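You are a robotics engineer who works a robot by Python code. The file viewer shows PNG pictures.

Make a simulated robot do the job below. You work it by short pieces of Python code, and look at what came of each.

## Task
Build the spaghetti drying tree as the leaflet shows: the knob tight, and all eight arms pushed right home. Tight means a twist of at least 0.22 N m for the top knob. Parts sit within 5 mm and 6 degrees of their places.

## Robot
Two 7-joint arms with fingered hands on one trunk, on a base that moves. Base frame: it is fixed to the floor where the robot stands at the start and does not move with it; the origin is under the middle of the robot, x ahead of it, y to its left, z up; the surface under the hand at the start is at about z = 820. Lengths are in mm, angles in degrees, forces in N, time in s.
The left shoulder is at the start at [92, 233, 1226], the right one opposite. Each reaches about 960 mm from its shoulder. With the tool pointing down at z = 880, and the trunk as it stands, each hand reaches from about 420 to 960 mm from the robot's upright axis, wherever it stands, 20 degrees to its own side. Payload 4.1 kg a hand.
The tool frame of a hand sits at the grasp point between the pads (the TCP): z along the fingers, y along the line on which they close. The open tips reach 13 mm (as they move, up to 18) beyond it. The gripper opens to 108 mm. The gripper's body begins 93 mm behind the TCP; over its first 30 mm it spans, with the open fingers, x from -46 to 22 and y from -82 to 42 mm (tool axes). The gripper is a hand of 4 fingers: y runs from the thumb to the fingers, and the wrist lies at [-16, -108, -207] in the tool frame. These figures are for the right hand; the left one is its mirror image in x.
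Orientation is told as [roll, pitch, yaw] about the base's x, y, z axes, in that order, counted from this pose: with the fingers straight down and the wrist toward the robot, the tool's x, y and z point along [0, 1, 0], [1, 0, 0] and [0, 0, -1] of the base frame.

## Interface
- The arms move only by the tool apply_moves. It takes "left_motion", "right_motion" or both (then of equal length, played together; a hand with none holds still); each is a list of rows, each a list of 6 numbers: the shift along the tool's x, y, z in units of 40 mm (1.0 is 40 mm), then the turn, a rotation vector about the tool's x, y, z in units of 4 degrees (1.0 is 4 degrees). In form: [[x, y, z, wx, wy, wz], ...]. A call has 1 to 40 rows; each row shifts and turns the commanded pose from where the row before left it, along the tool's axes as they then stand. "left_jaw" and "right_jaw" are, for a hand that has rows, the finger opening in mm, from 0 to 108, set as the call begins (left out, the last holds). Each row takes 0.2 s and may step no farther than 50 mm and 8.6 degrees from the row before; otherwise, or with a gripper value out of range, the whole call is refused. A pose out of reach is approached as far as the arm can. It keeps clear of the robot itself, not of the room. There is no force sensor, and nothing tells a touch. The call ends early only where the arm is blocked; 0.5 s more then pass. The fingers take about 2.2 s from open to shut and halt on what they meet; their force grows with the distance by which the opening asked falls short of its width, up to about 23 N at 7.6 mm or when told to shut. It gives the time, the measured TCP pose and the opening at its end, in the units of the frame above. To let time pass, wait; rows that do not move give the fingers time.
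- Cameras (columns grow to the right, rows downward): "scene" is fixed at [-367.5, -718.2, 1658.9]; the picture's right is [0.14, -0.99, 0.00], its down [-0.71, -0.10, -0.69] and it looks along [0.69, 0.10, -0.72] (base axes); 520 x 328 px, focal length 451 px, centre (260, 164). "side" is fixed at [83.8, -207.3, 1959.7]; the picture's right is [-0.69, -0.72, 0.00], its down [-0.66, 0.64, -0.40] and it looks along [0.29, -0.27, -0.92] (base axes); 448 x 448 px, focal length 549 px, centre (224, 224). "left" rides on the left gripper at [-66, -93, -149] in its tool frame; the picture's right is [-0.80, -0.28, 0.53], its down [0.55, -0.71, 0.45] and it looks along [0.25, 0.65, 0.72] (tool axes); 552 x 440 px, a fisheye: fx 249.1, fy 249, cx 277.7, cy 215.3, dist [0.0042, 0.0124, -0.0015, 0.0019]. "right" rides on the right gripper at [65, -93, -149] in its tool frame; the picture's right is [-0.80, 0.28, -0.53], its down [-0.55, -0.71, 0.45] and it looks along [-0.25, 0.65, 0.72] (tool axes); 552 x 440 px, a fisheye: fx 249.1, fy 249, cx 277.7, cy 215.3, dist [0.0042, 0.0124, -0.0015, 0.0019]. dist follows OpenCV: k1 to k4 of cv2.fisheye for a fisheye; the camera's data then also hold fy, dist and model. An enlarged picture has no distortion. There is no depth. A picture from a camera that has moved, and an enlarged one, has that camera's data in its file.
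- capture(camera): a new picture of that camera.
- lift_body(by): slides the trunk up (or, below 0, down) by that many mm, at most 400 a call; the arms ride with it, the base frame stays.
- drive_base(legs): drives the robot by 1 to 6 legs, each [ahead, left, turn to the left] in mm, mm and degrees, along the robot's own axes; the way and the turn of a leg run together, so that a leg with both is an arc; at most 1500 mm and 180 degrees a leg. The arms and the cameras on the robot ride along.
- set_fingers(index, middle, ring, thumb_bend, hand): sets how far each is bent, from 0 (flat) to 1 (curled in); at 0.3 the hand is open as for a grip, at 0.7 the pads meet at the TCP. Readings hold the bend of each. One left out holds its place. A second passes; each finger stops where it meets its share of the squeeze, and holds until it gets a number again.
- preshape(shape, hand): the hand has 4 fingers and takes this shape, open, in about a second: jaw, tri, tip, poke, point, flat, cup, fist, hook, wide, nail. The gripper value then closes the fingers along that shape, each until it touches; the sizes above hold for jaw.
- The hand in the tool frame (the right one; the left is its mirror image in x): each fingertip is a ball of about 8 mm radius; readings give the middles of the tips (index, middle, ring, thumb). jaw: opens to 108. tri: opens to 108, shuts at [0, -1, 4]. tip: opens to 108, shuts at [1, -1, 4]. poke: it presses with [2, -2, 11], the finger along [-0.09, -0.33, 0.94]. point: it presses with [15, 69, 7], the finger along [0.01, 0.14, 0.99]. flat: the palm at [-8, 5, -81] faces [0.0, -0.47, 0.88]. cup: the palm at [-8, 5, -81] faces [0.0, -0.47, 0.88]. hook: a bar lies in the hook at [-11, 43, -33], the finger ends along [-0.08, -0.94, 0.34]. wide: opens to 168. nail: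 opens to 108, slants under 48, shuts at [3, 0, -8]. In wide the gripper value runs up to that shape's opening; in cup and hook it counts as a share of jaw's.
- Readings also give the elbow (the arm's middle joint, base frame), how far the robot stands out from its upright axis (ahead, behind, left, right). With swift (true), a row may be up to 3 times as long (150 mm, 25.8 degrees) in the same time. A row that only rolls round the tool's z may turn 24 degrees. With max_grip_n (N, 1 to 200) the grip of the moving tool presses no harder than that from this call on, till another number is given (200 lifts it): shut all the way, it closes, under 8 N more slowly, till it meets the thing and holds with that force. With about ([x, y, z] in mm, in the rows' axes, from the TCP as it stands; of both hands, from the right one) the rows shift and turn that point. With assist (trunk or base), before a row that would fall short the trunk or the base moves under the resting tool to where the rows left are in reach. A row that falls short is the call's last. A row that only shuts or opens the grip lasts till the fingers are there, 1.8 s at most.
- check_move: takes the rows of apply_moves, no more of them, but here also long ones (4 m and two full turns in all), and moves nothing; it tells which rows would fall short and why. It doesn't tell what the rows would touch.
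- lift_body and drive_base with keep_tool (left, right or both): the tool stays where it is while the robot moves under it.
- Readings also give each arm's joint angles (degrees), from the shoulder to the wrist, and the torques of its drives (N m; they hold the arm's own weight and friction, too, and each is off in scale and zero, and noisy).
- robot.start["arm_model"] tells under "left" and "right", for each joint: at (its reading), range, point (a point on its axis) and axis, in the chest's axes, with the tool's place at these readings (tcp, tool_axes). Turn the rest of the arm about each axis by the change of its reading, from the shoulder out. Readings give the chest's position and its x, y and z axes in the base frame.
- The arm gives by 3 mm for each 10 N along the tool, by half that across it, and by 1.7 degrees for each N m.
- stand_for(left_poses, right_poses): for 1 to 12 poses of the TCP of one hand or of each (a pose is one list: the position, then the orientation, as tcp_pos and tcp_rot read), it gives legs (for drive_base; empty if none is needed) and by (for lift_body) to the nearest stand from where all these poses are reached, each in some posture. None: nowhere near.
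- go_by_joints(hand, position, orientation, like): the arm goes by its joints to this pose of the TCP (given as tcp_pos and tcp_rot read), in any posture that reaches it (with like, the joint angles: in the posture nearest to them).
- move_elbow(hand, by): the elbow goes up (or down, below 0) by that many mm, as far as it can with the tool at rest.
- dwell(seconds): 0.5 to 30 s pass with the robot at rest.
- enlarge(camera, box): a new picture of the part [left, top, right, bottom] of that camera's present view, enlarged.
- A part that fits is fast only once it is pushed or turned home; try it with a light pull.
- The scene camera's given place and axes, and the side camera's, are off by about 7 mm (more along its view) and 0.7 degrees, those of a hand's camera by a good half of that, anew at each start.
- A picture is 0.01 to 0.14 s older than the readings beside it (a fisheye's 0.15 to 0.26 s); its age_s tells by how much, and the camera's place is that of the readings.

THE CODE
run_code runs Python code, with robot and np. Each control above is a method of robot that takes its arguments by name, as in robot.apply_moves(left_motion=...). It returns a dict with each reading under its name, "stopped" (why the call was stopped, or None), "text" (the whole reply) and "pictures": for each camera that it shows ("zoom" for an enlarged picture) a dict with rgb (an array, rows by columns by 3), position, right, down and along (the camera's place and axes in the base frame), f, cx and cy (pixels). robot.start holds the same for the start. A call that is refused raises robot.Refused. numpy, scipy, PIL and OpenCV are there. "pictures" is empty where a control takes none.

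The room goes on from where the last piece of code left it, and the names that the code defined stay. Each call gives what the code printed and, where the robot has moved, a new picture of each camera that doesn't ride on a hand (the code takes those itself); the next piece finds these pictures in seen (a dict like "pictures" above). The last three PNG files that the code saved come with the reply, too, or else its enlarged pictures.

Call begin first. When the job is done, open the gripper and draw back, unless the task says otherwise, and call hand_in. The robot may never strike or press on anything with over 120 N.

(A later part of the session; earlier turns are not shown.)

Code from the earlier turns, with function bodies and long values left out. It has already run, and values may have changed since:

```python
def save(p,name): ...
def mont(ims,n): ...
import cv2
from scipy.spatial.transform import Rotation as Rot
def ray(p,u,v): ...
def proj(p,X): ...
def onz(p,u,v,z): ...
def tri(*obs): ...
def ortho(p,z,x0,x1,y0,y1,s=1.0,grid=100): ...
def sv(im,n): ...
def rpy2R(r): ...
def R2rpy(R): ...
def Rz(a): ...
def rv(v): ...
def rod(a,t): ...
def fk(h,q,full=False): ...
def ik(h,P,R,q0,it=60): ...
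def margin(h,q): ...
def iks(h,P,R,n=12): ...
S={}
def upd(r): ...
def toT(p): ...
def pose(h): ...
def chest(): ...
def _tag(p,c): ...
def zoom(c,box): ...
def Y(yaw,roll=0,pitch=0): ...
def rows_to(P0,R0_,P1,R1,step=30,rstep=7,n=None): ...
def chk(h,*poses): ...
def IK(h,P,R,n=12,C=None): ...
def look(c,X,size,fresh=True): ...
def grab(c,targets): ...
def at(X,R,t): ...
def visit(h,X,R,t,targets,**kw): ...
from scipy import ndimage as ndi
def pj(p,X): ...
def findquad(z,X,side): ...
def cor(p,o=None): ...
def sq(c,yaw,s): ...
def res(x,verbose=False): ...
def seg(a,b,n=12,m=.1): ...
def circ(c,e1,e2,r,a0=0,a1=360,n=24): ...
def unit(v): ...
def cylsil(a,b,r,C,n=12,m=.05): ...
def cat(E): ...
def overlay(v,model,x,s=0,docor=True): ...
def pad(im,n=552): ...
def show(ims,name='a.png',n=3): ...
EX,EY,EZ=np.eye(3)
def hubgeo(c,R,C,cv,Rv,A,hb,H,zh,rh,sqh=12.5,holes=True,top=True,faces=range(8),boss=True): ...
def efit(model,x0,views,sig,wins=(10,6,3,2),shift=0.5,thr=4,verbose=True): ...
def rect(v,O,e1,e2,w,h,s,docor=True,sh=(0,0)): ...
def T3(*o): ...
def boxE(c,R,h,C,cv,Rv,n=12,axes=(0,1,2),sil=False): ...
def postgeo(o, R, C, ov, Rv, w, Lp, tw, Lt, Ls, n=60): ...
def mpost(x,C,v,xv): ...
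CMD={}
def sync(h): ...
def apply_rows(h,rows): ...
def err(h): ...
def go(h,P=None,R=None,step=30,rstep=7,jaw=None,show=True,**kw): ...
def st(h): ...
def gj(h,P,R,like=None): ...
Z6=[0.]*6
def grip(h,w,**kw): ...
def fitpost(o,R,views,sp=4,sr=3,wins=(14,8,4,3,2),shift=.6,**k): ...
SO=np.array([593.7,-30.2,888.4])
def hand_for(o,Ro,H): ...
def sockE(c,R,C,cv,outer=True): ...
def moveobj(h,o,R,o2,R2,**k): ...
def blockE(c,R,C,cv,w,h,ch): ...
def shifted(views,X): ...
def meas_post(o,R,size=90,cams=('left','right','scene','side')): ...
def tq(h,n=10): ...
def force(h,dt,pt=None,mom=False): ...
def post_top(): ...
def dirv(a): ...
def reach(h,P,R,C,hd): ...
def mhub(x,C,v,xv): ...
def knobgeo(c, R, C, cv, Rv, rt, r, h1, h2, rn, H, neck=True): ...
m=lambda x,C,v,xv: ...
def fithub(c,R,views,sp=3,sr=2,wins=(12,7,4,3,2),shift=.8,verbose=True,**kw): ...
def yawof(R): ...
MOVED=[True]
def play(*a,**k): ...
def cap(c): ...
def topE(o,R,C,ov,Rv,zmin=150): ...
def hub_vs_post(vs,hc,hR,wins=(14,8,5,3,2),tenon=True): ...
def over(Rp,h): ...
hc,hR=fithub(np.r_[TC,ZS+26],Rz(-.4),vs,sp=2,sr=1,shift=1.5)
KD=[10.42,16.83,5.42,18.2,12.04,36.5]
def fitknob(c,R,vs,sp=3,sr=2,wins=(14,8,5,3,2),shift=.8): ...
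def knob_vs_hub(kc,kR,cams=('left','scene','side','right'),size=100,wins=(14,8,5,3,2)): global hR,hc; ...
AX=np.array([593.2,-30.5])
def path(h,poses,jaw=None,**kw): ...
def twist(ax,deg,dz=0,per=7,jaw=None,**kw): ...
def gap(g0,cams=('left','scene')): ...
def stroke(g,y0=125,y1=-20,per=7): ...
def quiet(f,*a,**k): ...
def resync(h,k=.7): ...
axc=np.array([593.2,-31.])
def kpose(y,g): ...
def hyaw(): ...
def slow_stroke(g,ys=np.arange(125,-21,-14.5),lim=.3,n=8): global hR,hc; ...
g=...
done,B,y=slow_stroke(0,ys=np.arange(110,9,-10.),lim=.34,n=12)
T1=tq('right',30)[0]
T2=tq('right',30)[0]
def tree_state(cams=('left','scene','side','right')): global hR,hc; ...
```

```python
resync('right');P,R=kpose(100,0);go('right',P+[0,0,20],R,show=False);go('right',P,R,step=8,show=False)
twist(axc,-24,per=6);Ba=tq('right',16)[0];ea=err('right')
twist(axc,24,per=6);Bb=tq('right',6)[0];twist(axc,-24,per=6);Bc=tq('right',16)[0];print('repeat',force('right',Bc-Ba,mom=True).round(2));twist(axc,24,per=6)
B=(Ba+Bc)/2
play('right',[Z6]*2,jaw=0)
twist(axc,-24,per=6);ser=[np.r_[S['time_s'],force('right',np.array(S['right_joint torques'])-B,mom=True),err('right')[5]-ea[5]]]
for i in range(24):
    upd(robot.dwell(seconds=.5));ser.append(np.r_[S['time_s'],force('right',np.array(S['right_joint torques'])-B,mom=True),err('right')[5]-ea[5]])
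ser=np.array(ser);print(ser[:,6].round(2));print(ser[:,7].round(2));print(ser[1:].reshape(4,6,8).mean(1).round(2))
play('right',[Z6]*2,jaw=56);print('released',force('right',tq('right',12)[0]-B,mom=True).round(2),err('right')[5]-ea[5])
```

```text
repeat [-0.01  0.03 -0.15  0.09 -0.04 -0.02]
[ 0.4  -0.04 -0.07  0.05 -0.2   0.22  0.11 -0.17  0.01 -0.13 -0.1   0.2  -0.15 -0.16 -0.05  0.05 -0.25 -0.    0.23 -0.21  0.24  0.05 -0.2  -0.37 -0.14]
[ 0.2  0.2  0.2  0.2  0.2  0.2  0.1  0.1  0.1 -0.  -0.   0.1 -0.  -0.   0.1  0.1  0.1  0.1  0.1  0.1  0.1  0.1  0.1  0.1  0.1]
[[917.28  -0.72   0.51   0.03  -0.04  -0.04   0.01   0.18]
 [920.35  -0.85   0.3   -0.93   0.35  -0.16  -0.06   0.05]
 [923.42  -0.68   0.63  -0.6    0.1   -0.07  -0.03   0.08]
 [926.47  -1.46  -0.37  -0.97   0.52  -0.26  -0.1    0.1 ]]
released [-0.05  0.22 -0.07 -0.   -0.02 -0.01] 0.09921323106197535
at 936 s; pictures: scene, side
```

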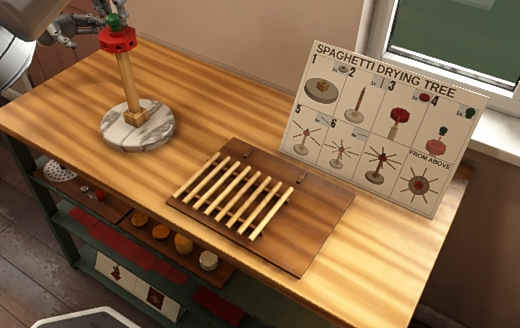

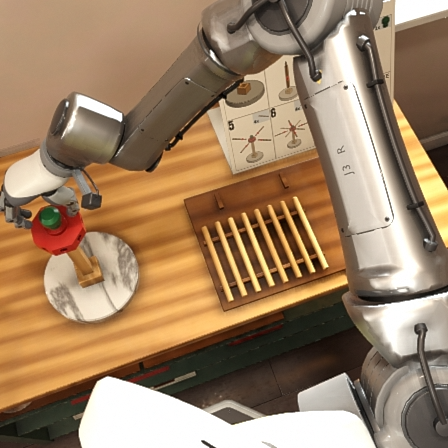

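```python
def probe(ys,n=8,per=4,zoff=0):
    resync('right');P,R=kpose(hyaw(),zoff);go('right',P,R,show=False)
    twist(axc,ys[0]+5-hyaw(),per=8)
    B={};EB={}
    for y in ys:
        twist(axc,y-hyaw(),per=per);B[y]=tq('right',12)[0];EB[y]=err('right')[5]
    twist(axc,ys[0]+5-hyaw(),per=8);twist(axc,-5,per=per)
    play('right',[Z6]*4,jaw=0);print(S['right_fingertips'],S['right_bend'])
    ims=[]
    for y in ys:
        twist(axc,y-hyaw(),per=per);s=[];W=[]
        for i in range(n):
            W.append(force('right',np.array(S['right_joint torques'])-B[y],mom=True));s.append(err('right')[5]-EB[y]);upd(robot.dwell(seconds=.5))
        W=np.array(W);v=look('scene',np.r_[AX,1125],90);c,Rr=fithub(hc,hR,[v],sp=[1.5,1.5,.2],sr=[.5,.5,2],boss=False,verbose=False,shift=1)
        print(y,'Mz',W[:,5].round(2),'mean',W.mean(0).round(2),'dyaw',np.round([s[0],s[-1]],1),'hub',round(yawof(Rr),1),S['right_bend'])
        ims.append(look('right',np.r_[AX,1155],60))
    return ims,B
ims,B=probe([50,40,30,20,10,0,-10,-20])
show(ims[:6])
```

```text
[[9.0, 18.9, 4.1], [-10.2, 18.6, 5.3], [-27.2, -3.8, -70.0], [-0.8, -22.4, 3.3]] [0.62, 0.63, 1.0, 0.58]
50 Mz [ 0.03  0.03 -0.05 -0.11  0.04 -0.03  0.05  0.03] mean [ 0.12  0.07  1.29  0.01 -0.01 -0.  ] dyaw [-0.1 -0.1] hub -2.0 [0.62, 0.63, 1.0, 0.58]
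40 Mz [ 0.38  0.39  0.21 -0.03  0.07  0.17  0.18  0.17] mean [ 1.39 -0.17  0.14  0.    0.09  0.19] dyaw [0.9 0.4] hub -2.7 [0.62, 0.64, 1.0, 0.57]
30 Mz [ 0.12  0.11  0.05  0.09 -0.09 -0.03 -0.06  0.02] mean [ 0.42 -0.07 -0.27  0.07 -0.06  0.03] dyaw [0.5 0.3] hub -1.9 [0.61, 0.66, 1.0, 0.57]
20 Mz [-0.04  0.11  0.4   0.03  0.15  0.23  0.03  0.36] mean [ 1.07 -5.03  0.57  0.2   0.    0.16] dyaw [-0.2 -0.3] hub -0.4 [0.6, 0.72, 1.0, 0.6]
10 Mz [0.64 0.51 0.39 0.35 0.37 0.34 0.34 0.41] mean [-0.91 -8.5   2.64  0.29  0.07  0.42] dyaw [0.7 0.7] hub -2.0 [0.61, 0.73, 1.0, 0.61]
0 Mz [0.47 0.29 0.3  0.14 0.27 0.26 0.27 0.21] mean [ 0.81 -8.15  1.23  0.3   0.17  0.28] dyaw [ 0.1 -0.2] hub -2.7 [0.69, 0.75, 1.0, 0.76]
-10 Mz [0.45 0.43 0.27 0.22 0.25 0.22 0.25 0.12] mean [ 0.32 -8.8   1.8   0.33  0.03  0.27] dyaw [0.2 0.2] hub -2.2 [0.68, 0.75, 1.0, 0.76]
-20 Mz [0.43 0.25 0.27 0.19 0.21 0.22 0.16 0.23] mean [ 0.12 -8.15 -0.46  0.28 -0.07  0.24] dyaw [0.3 0.3] hub -2.7 [0.68, 0.75, 1.0, 0.76]
at 1046 s; pictures: scene, side, a.png
```

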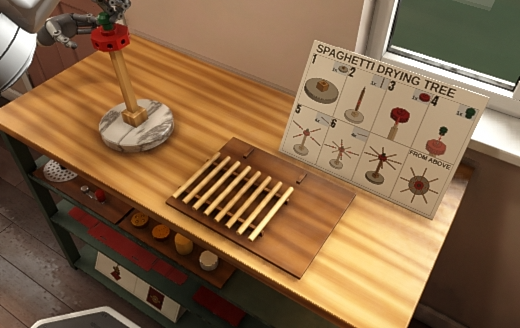

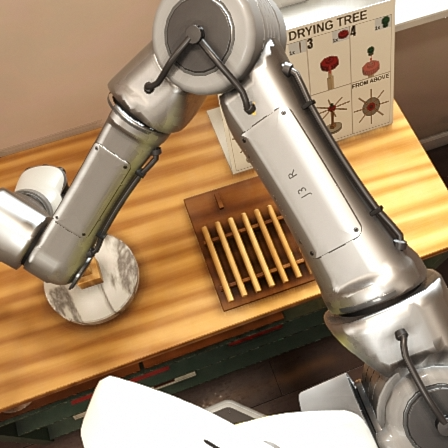

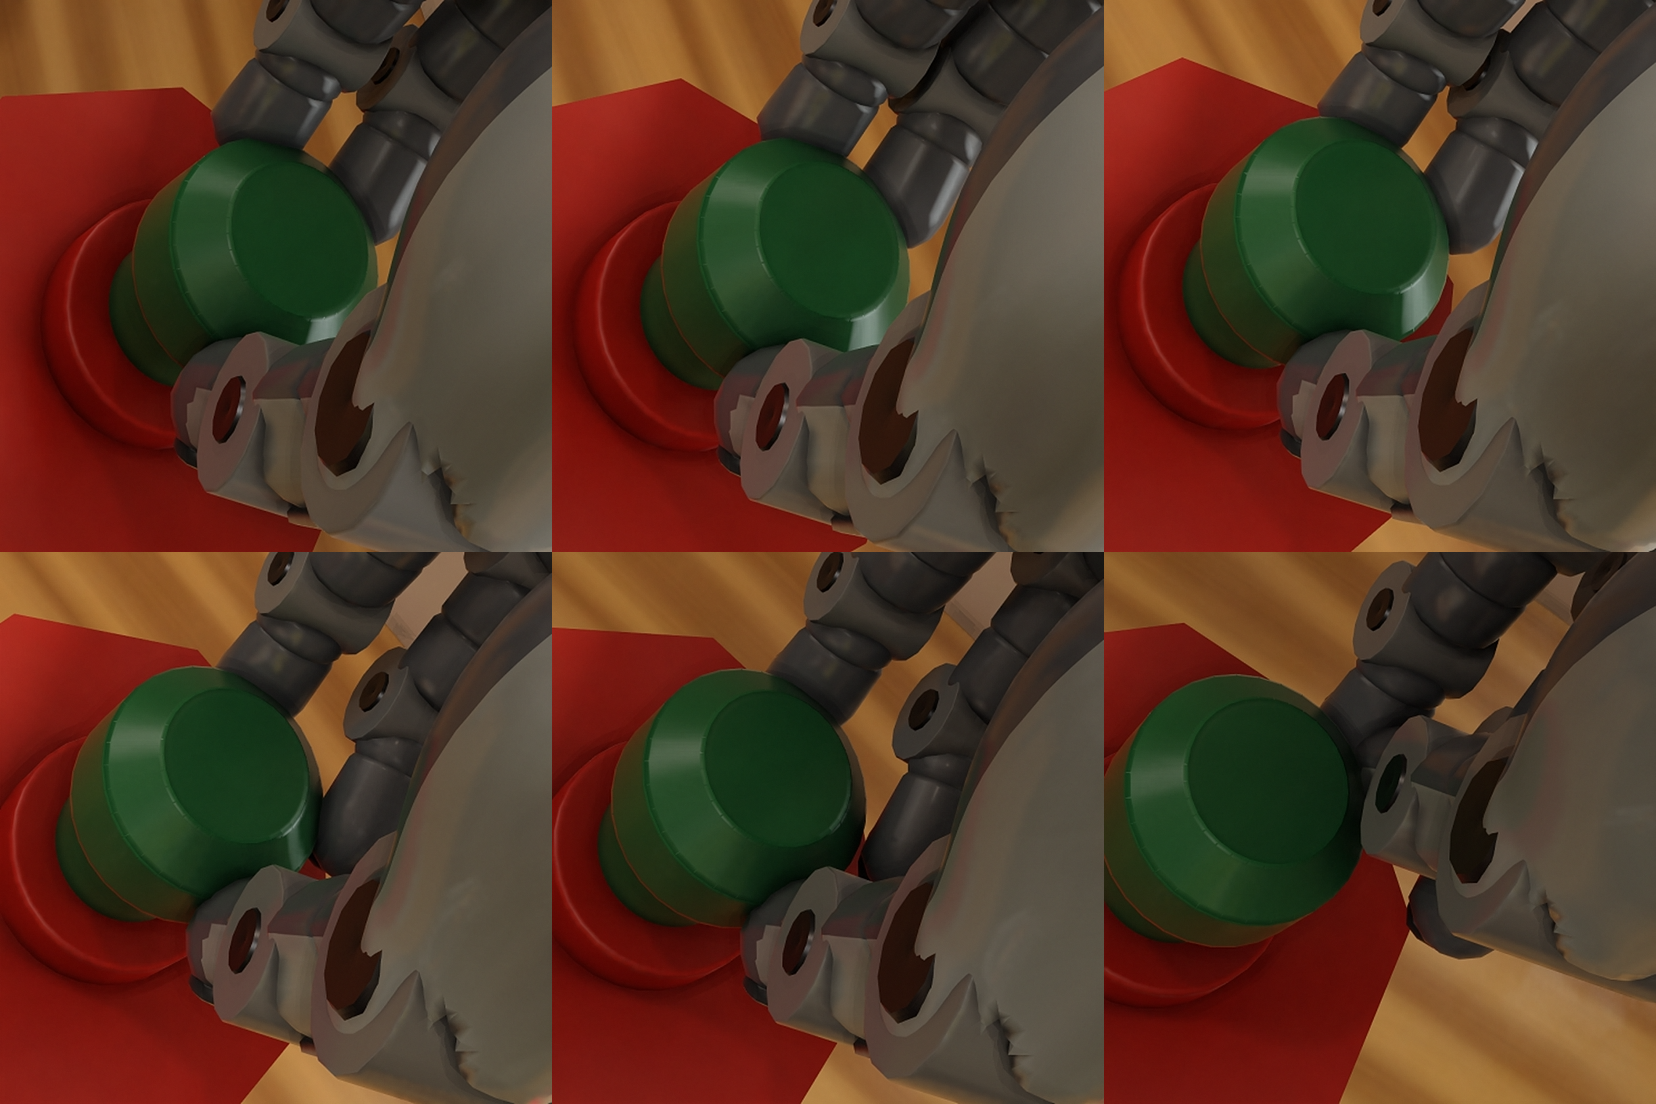

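```python
print(S['right_fingertips'],hyaw());st('right')
show([look('scene',np.r_[AX,1130],150),look('left',np.r_[AX,1130],150),look('right',np.r_[AX,1150],100),look('scene',SO,220)],n=2)
```

```text
[[9.8, 10.3, 3.8], [-10.8, -9.3, -2.9], [-26.7, -5.2, -71.8], [3.1, 3.7, -1.6]] -20.00000000000021
right P [ 593.   -34.6 1158. ] rpy [ -0.3  -0.3 -19.9] err [-1.28 -2.16  0.5  -0.38 -0.18  0.1 ] w 0.0 q [ 114.   18. -111.  115.   70.  -74.  144.] elb [ 482. -290. 1568.]
at 1046 s; pictures: a.png
```

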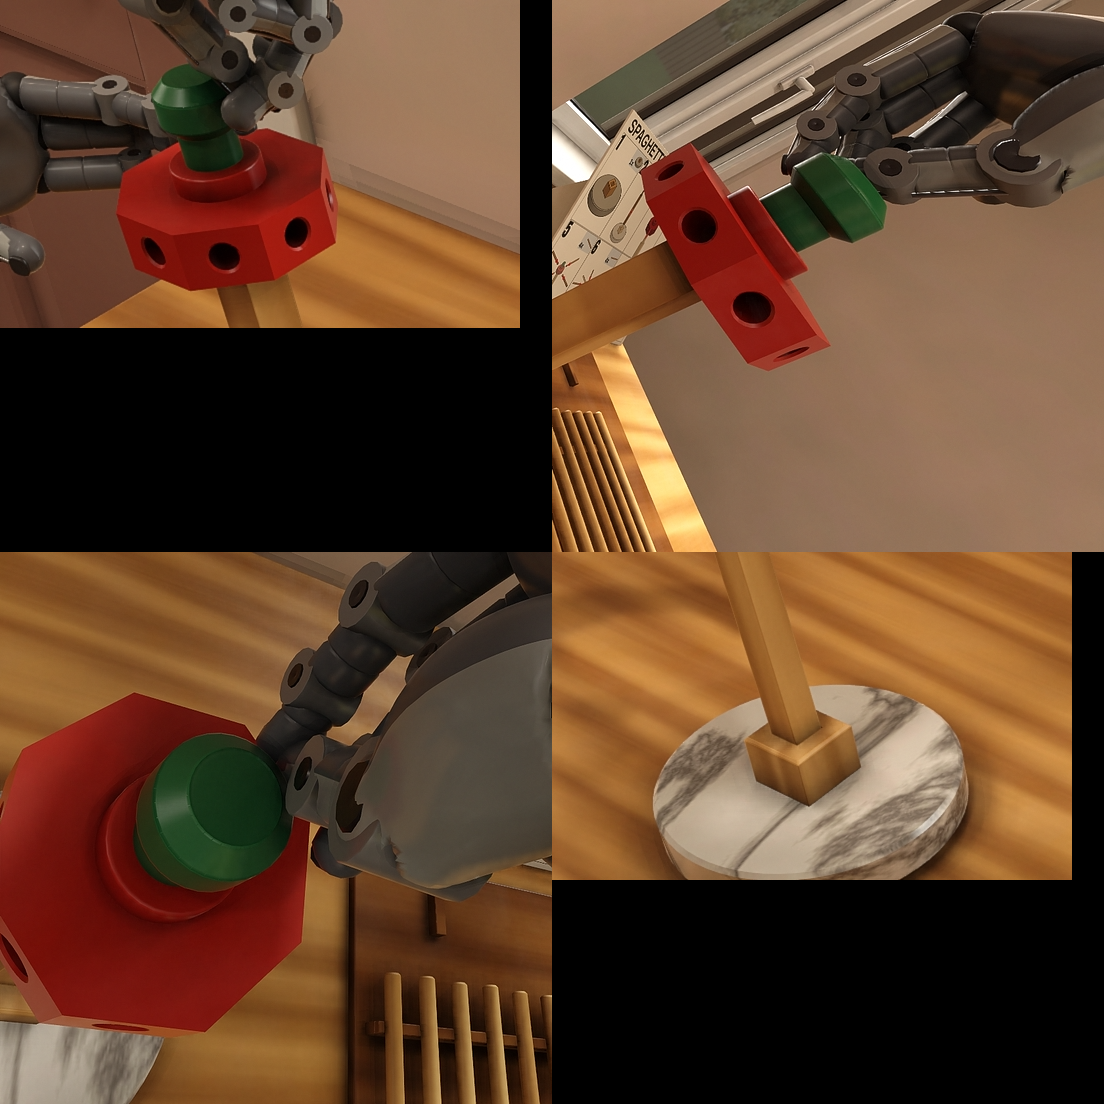

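```python
go('right',CMD['right'][0]+[-2,-42,0],step=1.2)
go('right',CMD['right'][0]+[0,0,55],step=10)
grip('right',70)
twist(axc,90,per=8)
hc=np.array([593.6,-30,1119.2]);hR=Rz(-2.5)
show(tree_state()[:6],n=3)
```

```text
right P [ 589.9  -73.4 1157.4] rpy [  0.   0. -20.] err [-2.36  1.01 -0.1  -0.    0.    0.  ] w 0.0 q [ 114.   23. -113.  121.   66.  -73.  146.] elb [ 488. -326. 1576.]
right P [ 589.2  -73.8 1211.9] rpy [  0.   0. -20.] err [-3.06  0.61 -0.6  -0.    0.    0.  ] w 0.0 q [ 119.   27. -110.  122.   73.  -74.  142.] elb [ 468. -337. 1615.]
right w 70.6 [[10.3, 43.1, 4.4], [-9.6, 43.0, 3.6], [-25.8, -8.2, -59.4], [-4.8, -43.8, 3.3]] [0.44, 0.44, 0.95, 0.44]
fit [-2.6   1.41 -0.11  0.11 -0.06 -0.81] sd [0.29 0.29 0.32 0.06 0.07 0.1 ] inl [(150, 180), (156, 180), (144, 164), (88, 96)] sh [[-1.7, 0.5], [-0.4, 1.1], [1.2, 0.2], [0.5, 0.6]]
hub [ 591.    -28.59 1119.09] [ 0.12 -0.06 -3.31]
fit [-2.16  0.51 -2.08  0.2  -0.33 -2.06] sd [0.42 0.41 0.22 0.12 0.18 0.23] inl [(115, 138), (122, 138), (36, 138)] sh [[-0.3, -0.0], [0.2, 0.5], [0.4, 0.3]]
base dx dy yaw, post rot [-2.16  0.51 -2.08  0.2  -0.33 -2.06]
at 1060 s; pictures: scene, side, a.png
```

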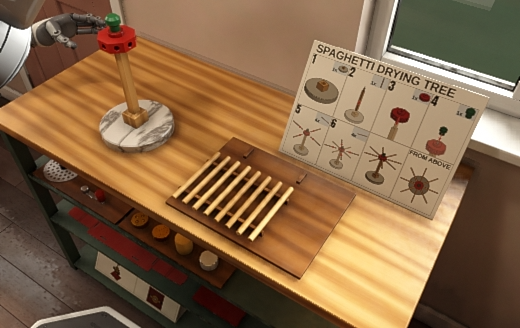

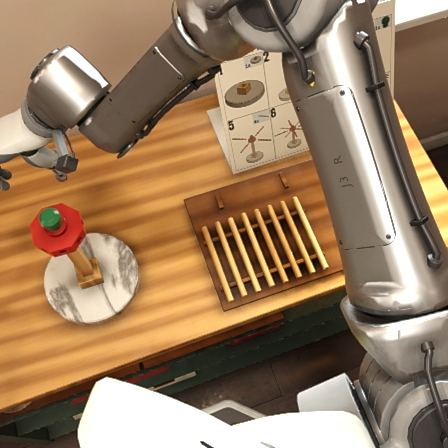

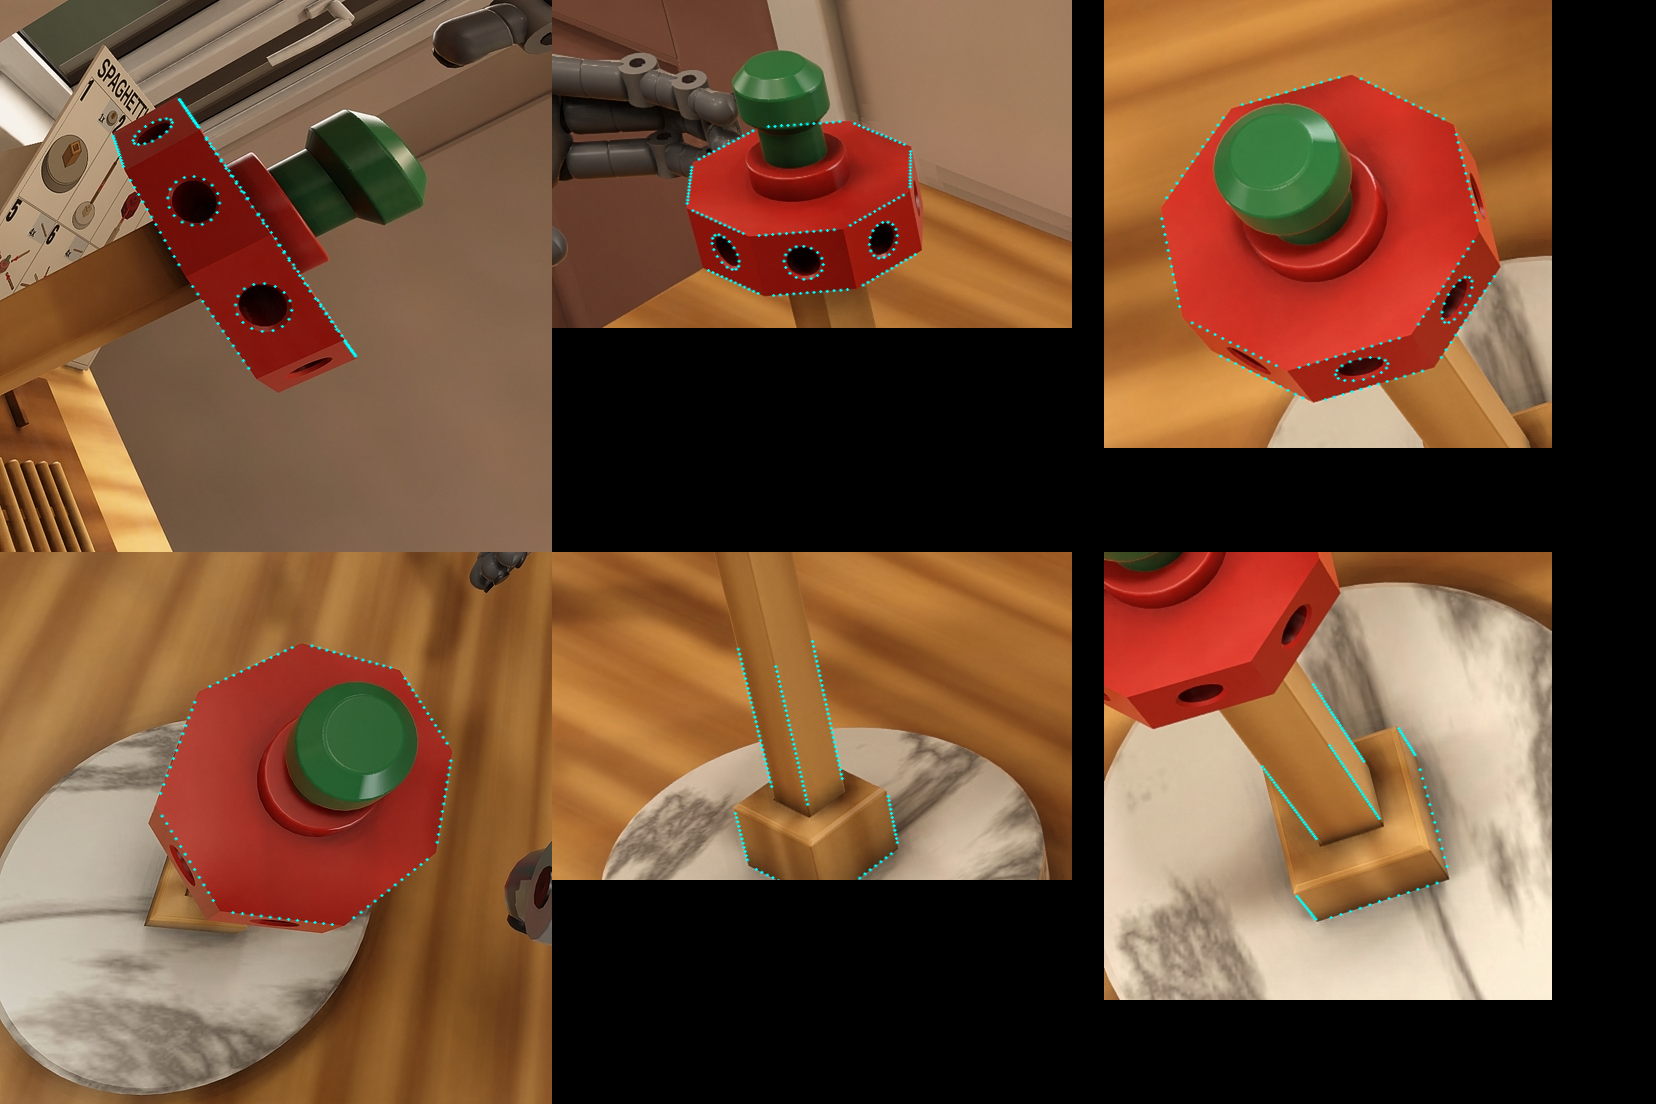

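```python
AX=np.array([591.3,-29.3]);PY=-2.0
RL=Y(PY,-105,0);print(RL.round(2))
fw=Rz(PY)@np.array([0,-1,0.])
PL=np.r_[AX,1035]-fw*4.4-RL[:,1]*(-3.5)
print(PL,chk('left',(PL-fw*80,RL),(PL,RL))[:200])
resync('left')
go('left',PL-fw*80,RL,step=20,jaw=70);resync('left')
go('left',PL-fw*40,RL,step=20);resync('left',.5)
go('left',PL,RL,step=10)
show([look('scene',np.r_[AX,1050],200),look('left',np.r_[AX,1070],150),look('side',np.r_[AX,1050],250)])
```

```text
[[-0.01  1.   -0.03]
 [-0.26 -0.03 -0.97]
 [-0.97  0.    0.26]]
[ 594.95  -25.02 1035.  ] every row is in reach
left fingertips at the last pose, as now bent (base frame): [[585.0, -276.0, 1045.0], [583.0, -279.0, 1028.0], [583.0, -281.0, 1010.0], [489.0, -234.0, 1031.0]]
left P [ 597.6   55.  1035.1] rpy [-104.8    0.3   -2.2] err [-0.1   0.07  0.1   0.21  0.29 -0.2 ] w 70.8 q [  4.  29.  -7.  88. 136. -49.  -4.] elb [ 169.  291. 1068.]
left P [ 596.2   14.1 1035.7] rpy [-104.9   -0.2   -2.2] err [-0.17 -0.83  0.7   0.09 -0.2  -0.2 ] w 70.8 q [  4.  26.  -9.  90. 134. -46.  -4.] elb [ 169.  274. 1059.]
left P [ 593.9  -24.7 1035.5] rpy [-105.    -0.2   -2.2] err [-1.09  0.31  0.5  -0.01 -0.2  -0.2 ] w 70.8 q [  4.  24. -13.  92. 132. -42.  -4.] elb [ 169.  261. 1056.]
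at 1065 s; pictures: scene, side, a.png
```

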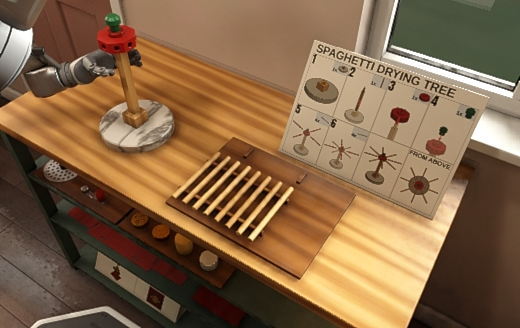

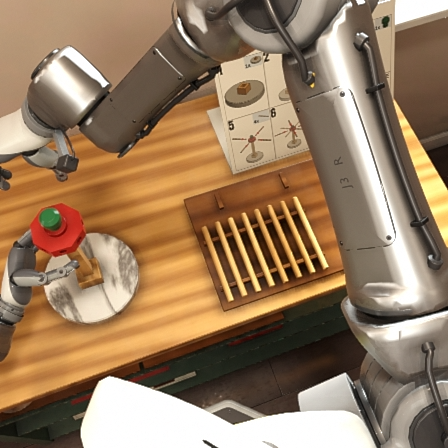

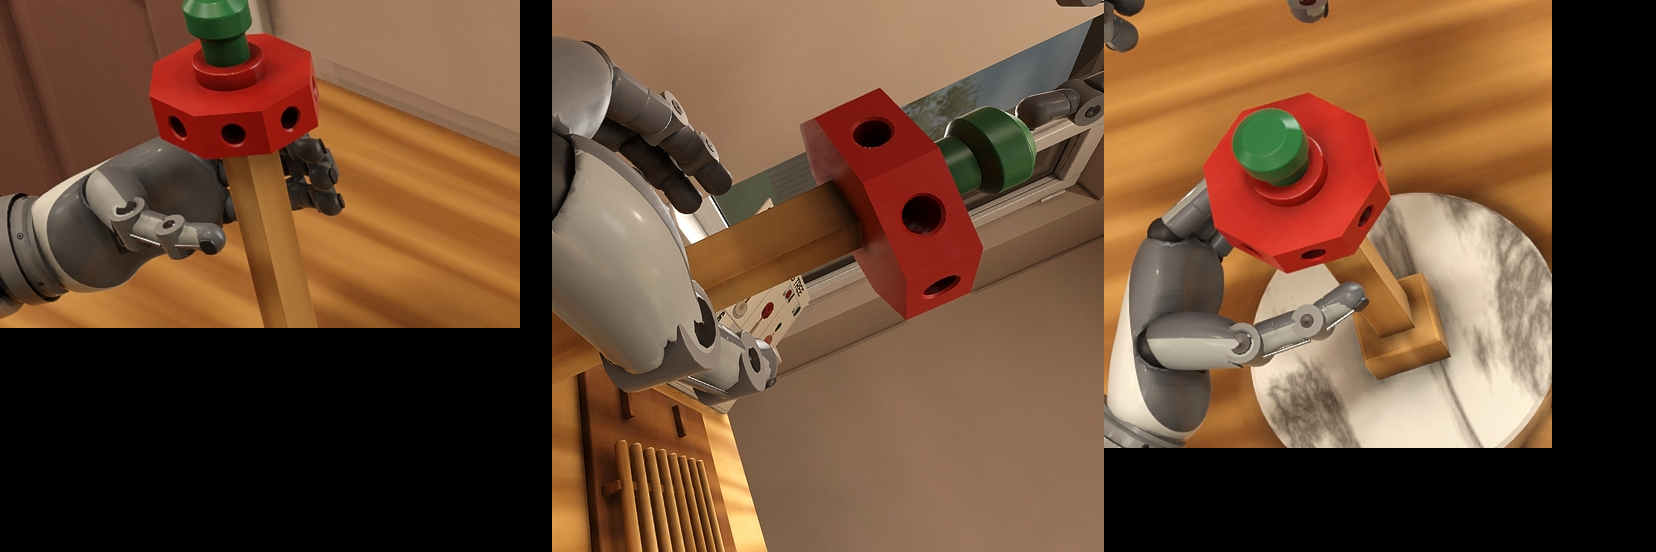

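```python
TL0=tq('left',12)[0]
grip('left',30);grip('left',0)
print('left force',force('left',tq('left',8)[0]-TL0).round(1))
def hub_now(cams=('left','scene','side'),verbose=True,**k):
    global hc,hR
    vs=[look(c,hc-[0,0,8],120) for c in cams]
    hc,hR=fithub(hc,hR,vs,sp=[2,2,.7],sr=[.7,.7,2],shift=1.5,boss=False,verbose=verbose,**k)
    print('>> hub',hc.round(2),Rot.from_matrix(hR).as_euler('xyz',degrees=True).round(2))
hub_now()
axc=hc[:2].copy();resync('right')
def kpose(y,g): R=Y(y);return at(np.r_[axc,1129.2+g+24.7],R,[-1.,-1.5,3.5]),R
P,R=kpose(20,0);go('right',P+[0,0,45],R,jaw=56);resync('right');go('right',P,R,step=10);resync('right',.5);go('right',P,R,show=False)
twist(axc,-22,per=7.5);B=tq('right',20)[0];eb=err('right')[5]
for k in range(3):
    twist(axc,22,per=8);play('right',[Z6]*3,jaw=0)
    twist(axc,-22,per=7.5);W=[]
    for i in range(4):
        W.append(force('right',np.array(S['right_joint torques'])-B,mom=True));dy=err('right')[5]-eb if i==0 else dy
        upd(robot.dwell(seconds=.5))
    W=np.array(W);print('Mz',W[:,5].round(2),W.mean(0).round(2),'dyaw',round(dy,2),S['right_bend'])
    play('right',[Z6]*2,jaw=56)
```

```text
left w 31.3 [[-7.8, 21.4, 3.9], [10.5, 23.2, 4.4], [27.0, 23.7, 1.3], [0.6, -23.0, 2.6]] [0.6, 0.59, 0.58, 0.58]
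left w 14.2 [[-8.0, 13.0, 4.2], [9.9, 12.9, 4.7], [26.9, 13.7, 0.2], [1.2, -18.7, 2.7]] [0.66, 0.66, 0.66, 0.62]
left force [ 0.6 -0.   0.3  0.1 -0.1  0. ]
fit [-0.97 -0.28 -1.29 -0.02 -0.11 -0.65] sd [0.64 0.58 0.43 0.11 0.1  0.12] inl [(82, 104), (155, 180), (158, 164)] sh [[-0.8, 0.4], [-0.3, 0.1], [1.2, -0.5]]
>> hub [ 590.02  -28.86 1117.81] [ 0.1  -0.17 -3.96]
right P [ 590.3  -28.2 1202.1] rpy [ 0.2 -0.3 20. ] err [-0.75 -0.82 -0.3   0.29 -0.21  0.  ] w 55.7 q [ 112.   32. -109.  122.   51.  -57.  112.] elb [ 482. -384. 1577.]
right P [ 589.7  -27.6 1157.3] rpy [-0.1  0.3 20.1] err [-1.42 -0.24 -0.1  -0.2   0.25  0.1 ] w 55.7 q [ 107.   29. -111.  120.   46.  -57.  114.] elb [ 498. -374. 1541.]
Mz [ 0.4   0.11  0.11 -0.01] [-0.84  3.24 -1.21 -0.02  0.05  0.15] dyaw -0.3 [0.66, 0.6, 1.0, 0.59]
Mz [ 0.25  0.28  0.22 -0.12] [-0.91  3.08 -0.41  0.06 -0.07  0.16] dyaw -0.2 [0.67, 0.61, 1.0, 0.58]
Mz [0.25 0.33 0.06 0.16] [-0.1   3.42 -0.41  0.08 -0.03  0.2 ] dyaw -0.3 [0.67, 0.61, 1.0, 0.57]
at 1120 s; pictures: scene, side, 2060_zoom.png, 2062_zoom.png, 2064_zoom.png
```

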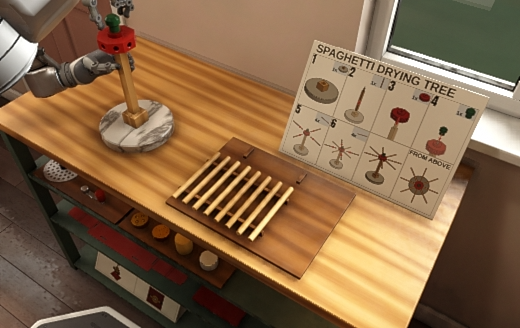

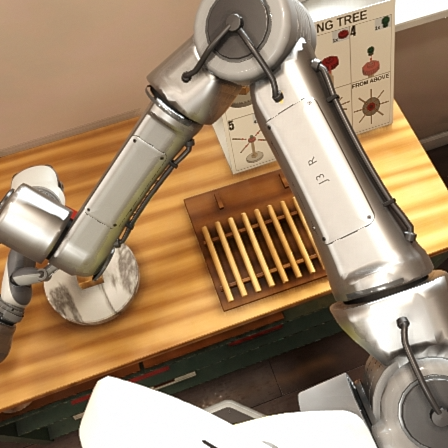

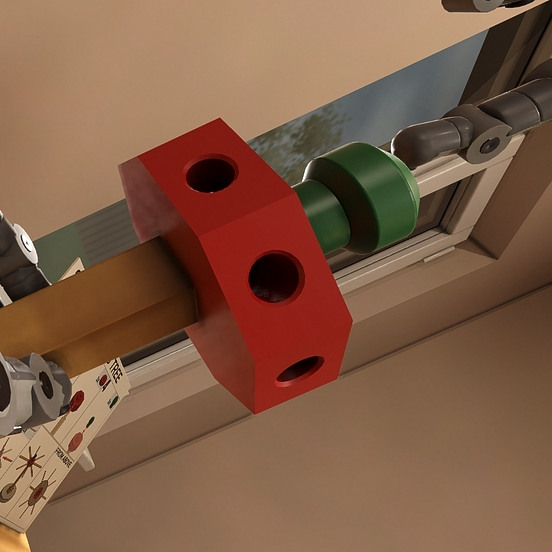

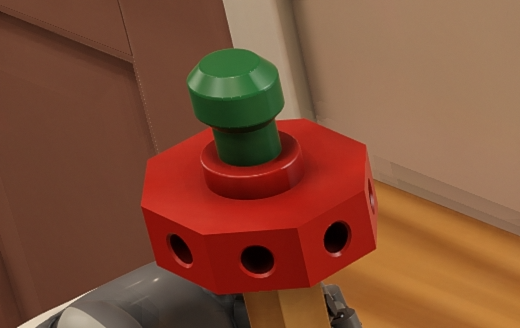

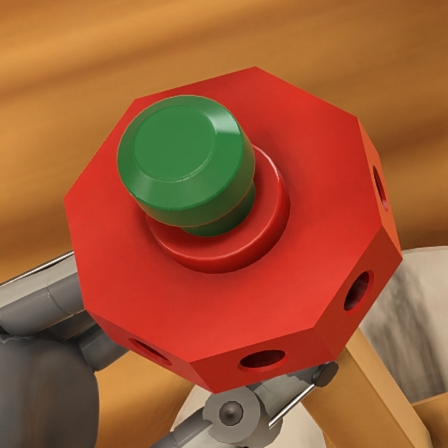

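```python
def knobpics():
    P,R=kpose(20,0);go('right',P+[0,0,22],R,show=False);MOVED[0]=True
    out=[]
    for c in('left','right'):
        zs=[look(c,np.r_[axc,1158],40) for i in range(6)];z=dict(zs[0]);z['rgb']=np.mean([q['rgb'] for q in zs],0);out.append(z)
    return out
def kpose(y,g): R=Y(y);return at(np.r_[axc,1129.2+g+24.7],R,[0.5,-1.5,3.5]),R
def enh(im):
    g=im[...,1].astype(np.float32);h=cv2.GaussianBlur(g,(0,0),1.2)-cv2.GaussianBlur(g,(0,0),9);return np.repeat(np.clip(128+h*22,0,255).astype(np.uint8)[...,None],3,2)
def tw(deg=22,per=7.5):
    P,R=kpose(20,0);go('right',P,R,step=10,show=False);play('right',[Z6]*3,jaw=0)
    twist(axc,-deg,per=per);W=[]
    for i in range(3):
        W.append(force('right',np.array(S['right_joint torques'])-B,mom=True));upd(robot.dwell(seconds=.5))
    W=np.array(W);print('Mz',W[:,5].round(2),W.mean(0).round(2),S['right_bend']);play('right',[Z6]*2,jaw=56)
axc=np.array([590.5,-28.8])
k0=knobpics();tw();k1=knobpics()
show([enh(k0[0]['rgb']),enh(k1[0]['rgb']),enh(k0[1]['rgb']),enh(k1[1]['rgb'])],n=2)
```

```text
Mz [0.41 0.25 0.25] [-0.9   2.03  0.06  0.23  0.04  0.3 ] [0.64, 0.61, 1.0, 0.59]
at 1132 s; pictures: scene, side, a.png
```

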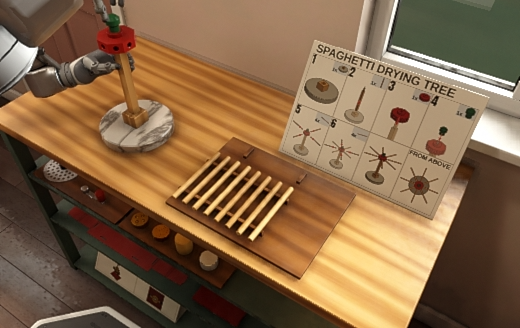

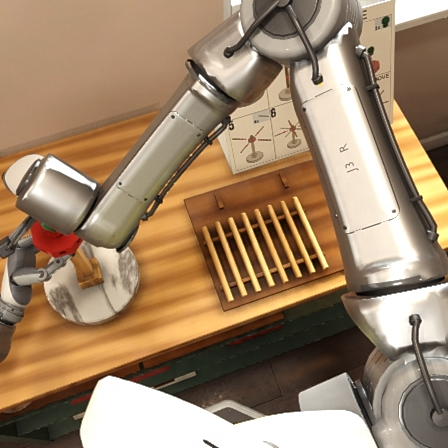

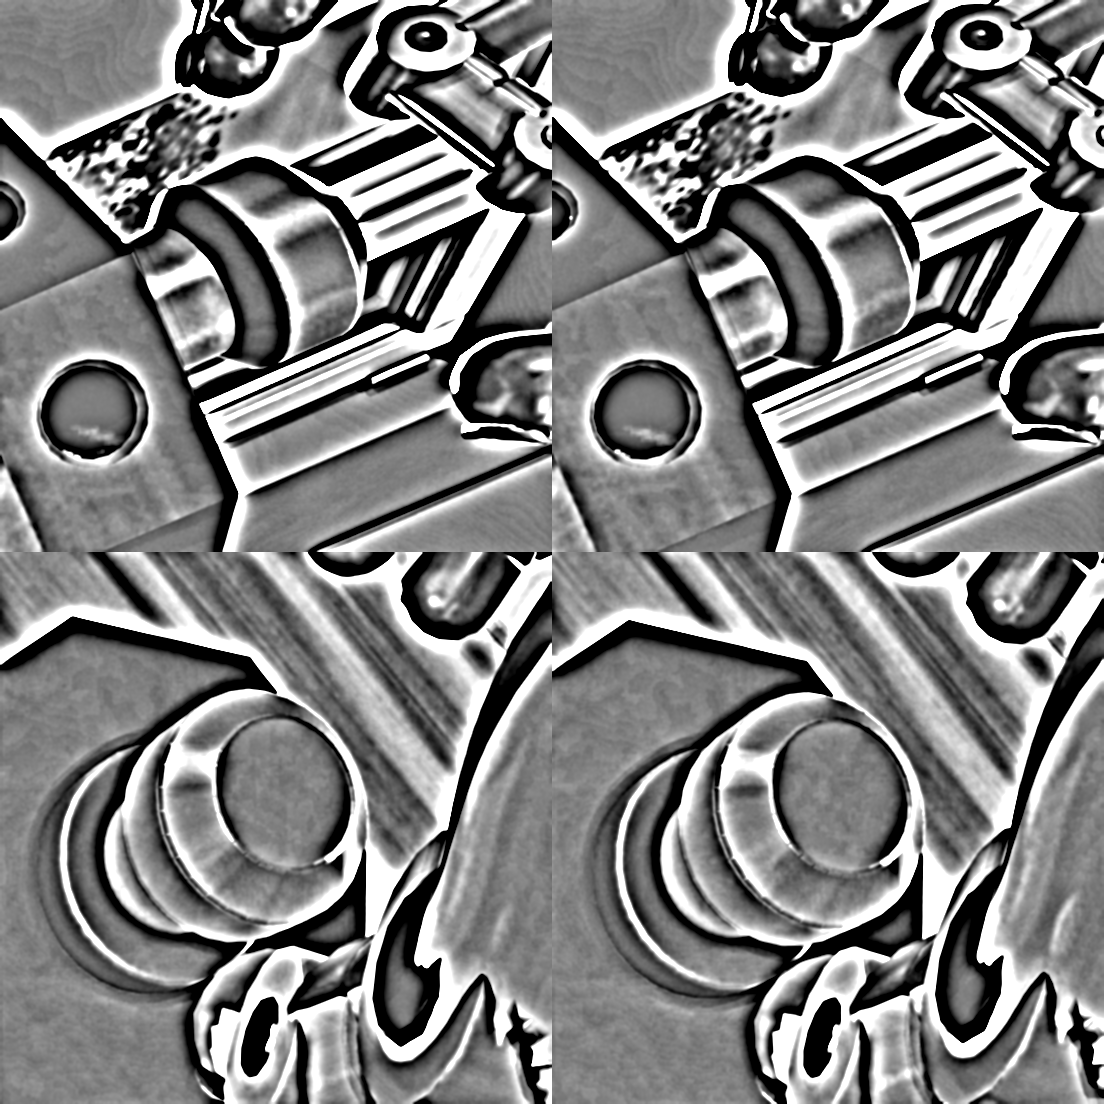

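```python
def polar(z):
    v=dict(z);v['rgb']=np.clip(z['rgb'],0,255).astype(np.uint8)
    kc,kR=fitknob(np.r_[axc,1129.2],np.eye(3),[v],sp=[2,2,.3],sr=.5,shift=.1);c=cor(v)
    a=np.radians(np.arange(0,360,.5));g=z['rgb'][...,1].astype(np.float32);out=[]
    for r,h in [(r,36.5) for r in np.arange(4,9.3,.25)]+[(r,31.1+(16.83-r)/6.41*5.4) for r in np.arange(11.3,16.9,.25)]:
        uv=pj(c,kc+(kR@np.stack([r*np.cos(a),r*np.sin(a),np.full_like(a,h)])).T);out.append(ndi.map_coordinates(g,[uv[:,1],uv[:,0]],order=1))
    o=np.array(out);return ndi.gaussian_filter1d(o,1.5,axis=1,mode='wrap')-ndi.gaussian_filter1d(o,14,axis=1,mode='wrap')
p0,p1=polar(k0[1]),polar(k1[1])
A,Bq=p0[:21],p1[:21];cc=[(s/2,round(float(np.corrcoef(A.ravel(),np.roll(Bq,s,1).ravel())[0,1]),2)) for s in range(-10,60,2)];print(cc)
sv(cv2.resize(np.clip(128+np.vstack([p0,p1])*40,0,255).astype(np.uint8),None,fx=2,fy=4),'a.png')
```

```text
fit [-0.01  0.95 -0.01  0.24  0.14] sd [0.17 0.12 0.26 0.34 0.42] inl [(28, 74)] sh [[-0.0, -0.0]]
fit [ 0.04  0.29 -0.03 -0.01 -0.04] sd [0.17 0.12 0.27 0.39 0.47] inl [(29, 74)] sh [[-0.0, 0.0]]
[(-5.0, 0.06), (-4.0, 0.06), (-3.0, 0.06), (-2.0, 0.05), (-1.0, 0.04), (0.0, 0.02), (1.0, 0.02), (2.0, 0.01), (3.0, 0.01), (4.0, 0.01), (5.0, 0.02), (6.0, 0.03), (7.0, 0.05), (8.0, 0.06), (9.0, 0.07), (10.0, 0.07), (11.0, 0.06), (12.0, 0.05), (13.0, 0.03), (14.0, 0.02), (15.0, -0.0), (16.0, -0.02), (17.0, -0.04), (18.0, -0.06), (19.0, -0.06), (20.0, -0.06), (21.0, -0.06), (22.0, -0.06), (23.0, -0.06), (24.0, -0.04), (25.0, -0.03), (26.0, -0.03), (27.0, -0.04), (28.0, -0.05), (29.0, -0.05)]
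at 1132 s; pictures: a.png
```

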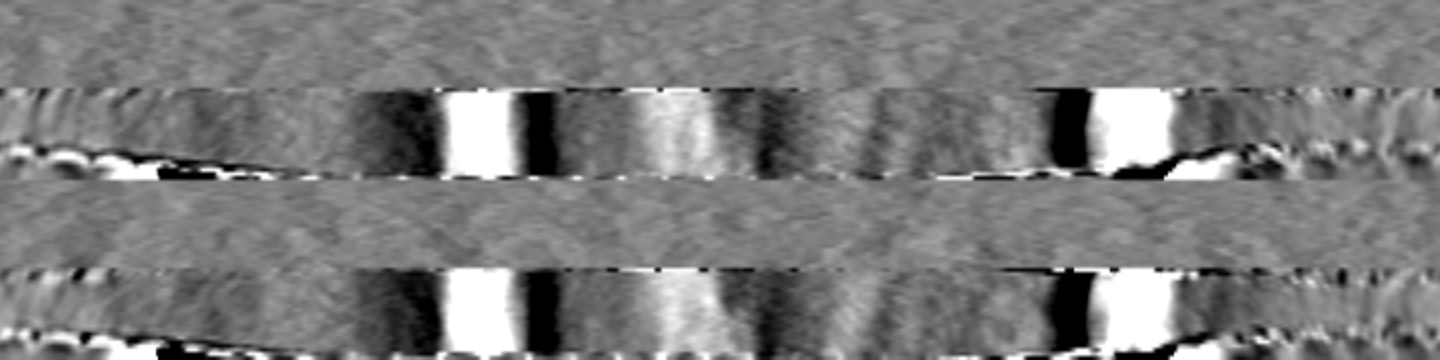

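```python
def rim(z):
    v=dict(z);v['rgb']=np.clip(z['rgb'],0,255).astype(np.uint8)
    m=lambda x,C,vv,xv: knobgeo(np.r_[axc,1129.2]+x,np.eye(3),C,np.r_[axc,1129.2],np.eye(3),*KD)
    x=efit(m,np.zeros(3),[v],[2,2,.01],wins=(10,5,3,2),shift=.01,verbose=False)
    o=rect(dict(z,rgb=z['rgb'].astype(np.float32)),np.r_[axc,1129.2+31.1]+x+[-4,13,0],EX,EY,26,14,20)
    g=o[...,1];h=cv2.GaussianBlur(g,(0,0),1.5)-cv2.GaussianBlur(g,(0,0),10);return np.clip(128+h*10,0,255).astype(np.uint8)
tw(17,6);k2=knobpics();tw(28,7);k3=knobpics()
sv(np.vstack([rim(k[1]) for k in(k0,k1,k2,k3)]),'a.png')
```

```text
Mz [0.24 0.35 0.38] [ 0.7   1.9   0.1  -0.06  0.17  0.32] [0.63, 0.61, 1.0, 0.58]
Mz [0.32 0.29 0.18] [ 0.48  4.37 -0.25  0.02  0.05  0.26] [0.67, 0.62, 1.0, 0.57]
at 1152 s; pictures: scene, side, a.png
```

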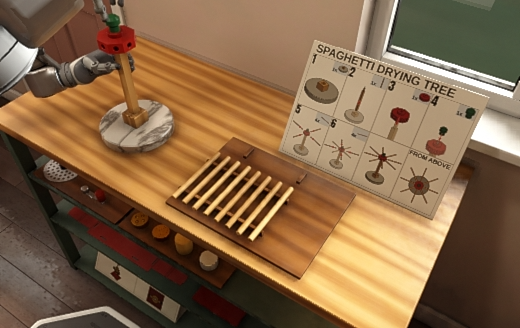

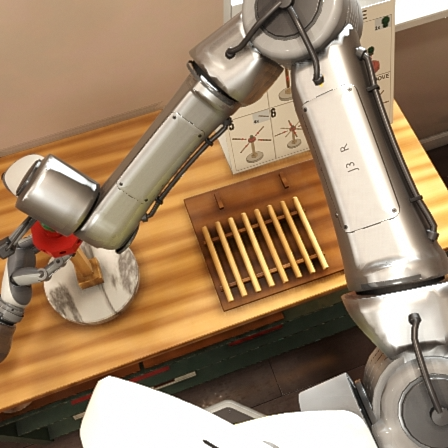

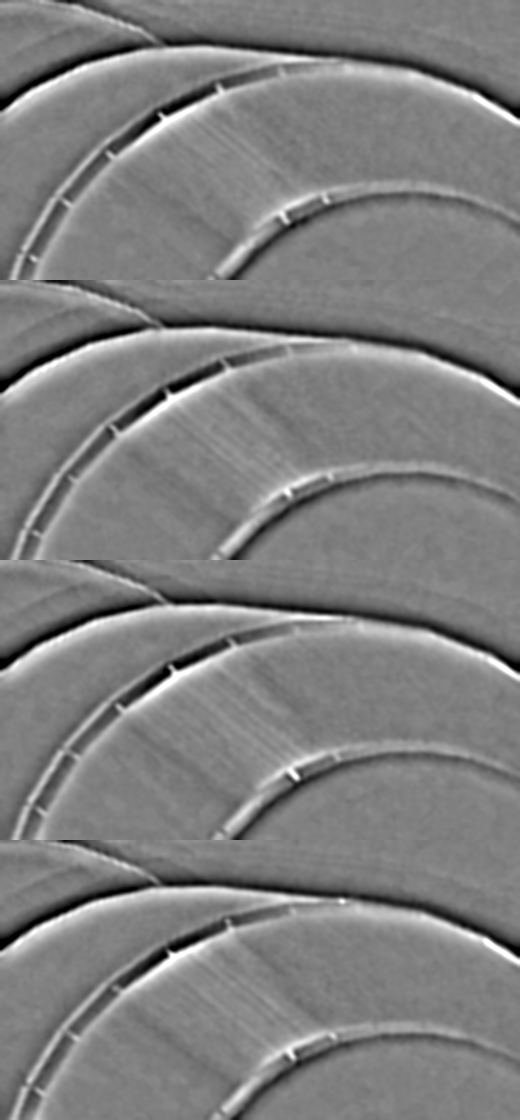

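```python
go('right',CMD['right'][0]+[0,0,45],step=15)
go('right',[600,-200,1220],Y(70),step=30)
go('right',[600,-330,1050],Y(88),step=30);resync('right')
upd(robot.preshape(shape='jaw',hand='right'))
go('right',[620,-330,980],Y(88),step=30,jaw=30);resync('right',.5)
def rodE(a,b,r,C,av,bv,n=40,ends=True,ch=1.0):
    t=unit(b-a);tv=unit(bv-av);E=cylsil(a+t*2,b-t*2,r,C,n,.01)
    if ends:
        for p,pv_,s in((a,av,-1),(b,bv,1)):
            w=C-p;e1=unit(w-(w@t)*t);e2=np.cross(t,e1);f=(s*tv)@unit(C-pv_)
            if f>.25: E.append(circ(p,e1,e2,r-ch,110,250,8))
            elif f>-.6: E.append(circ(p,e1,e2,r-ch,-60,60,8) if f<=0 else circ(p,e1,e2,r-ch,120,240,8))
            else: E.append(circ(p-s*t*ch,e1,e2,r,-60,60,8))
    return E
rv_=[look('right',[450,-330,849],140),look('right',[590,-330,849],140),look('side',[520,-330,849],220),look('scene',[520,-330,849],200),look('left',[520,-330,849],200)]
def mr(x,C,v,xv):
    f=lambda x:(x[:3]-dirv(x[3])*x[4]/2,x[:3]+dirv(x[3])*x[4]/2)
    return rodE(*f(x),x[5],C,*f(xv))
xr=efit(mr,[520,-290,849,-2,180,6],rv_[:4],[3,3,3,1,3,.5],wins=(10,6,3,2),shift=.7)
show(efit.ims+rv_[4:])
```

```text
right P [ 591.9  -27.2 1223.9] rpy [ 0.  -0.5 20.1] err [-0.23  1.58 -0.5   0.17 -0.47  0.1 ] w 56.1 q [ 112.   33. -106.  122.   54.  -59.  109.] elb [ 484. -389. 1583.]
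right P [ 599.7 -200.  1221.8] rpy [-0.1 -0.5 70.3] err [-0.3  -0.03  1.8   0.44 -0.26  0.3 ] w 56.1 q [ 129.   49. -145.  124.   73.    7.   36.] elb [ 402. -473. 1679.]
right P [ 600.1 -329.4 1052.2] rpy [ 0.   0.2 88. ] err [ 0.14  0.59  2.2  -0.2   0.01 -0.  ] w 56.1 q [ 100.   56. -146.  104.   23.   23.   46.] elb [ 439. -568. 1526.]
right P [ 621.8 -330.5  981.6] rpy [-0.2 -0.1 88.2] err [ 1.81 -0.5   1.6   0.09 -0.2   0.2 ] w 54.0 q [  87.   53. -136.   92.   14.   24.   51.] elb [ 452. -572. 1447.]
fit [ 520.59 -290.6   850.4    -1.85  177.51    5.92] sd [0.37 0.41 0.79 0.05 0.36 0.04] inl [(50, 96), (64, 96), (96, 96), (79, 96)] sh [[-0.6, -0.2], [0.4, 0.1], [-0.5, -0.1], [0.0, 0.0]]
at 1160 s; pictures: scene, side, a.png
```

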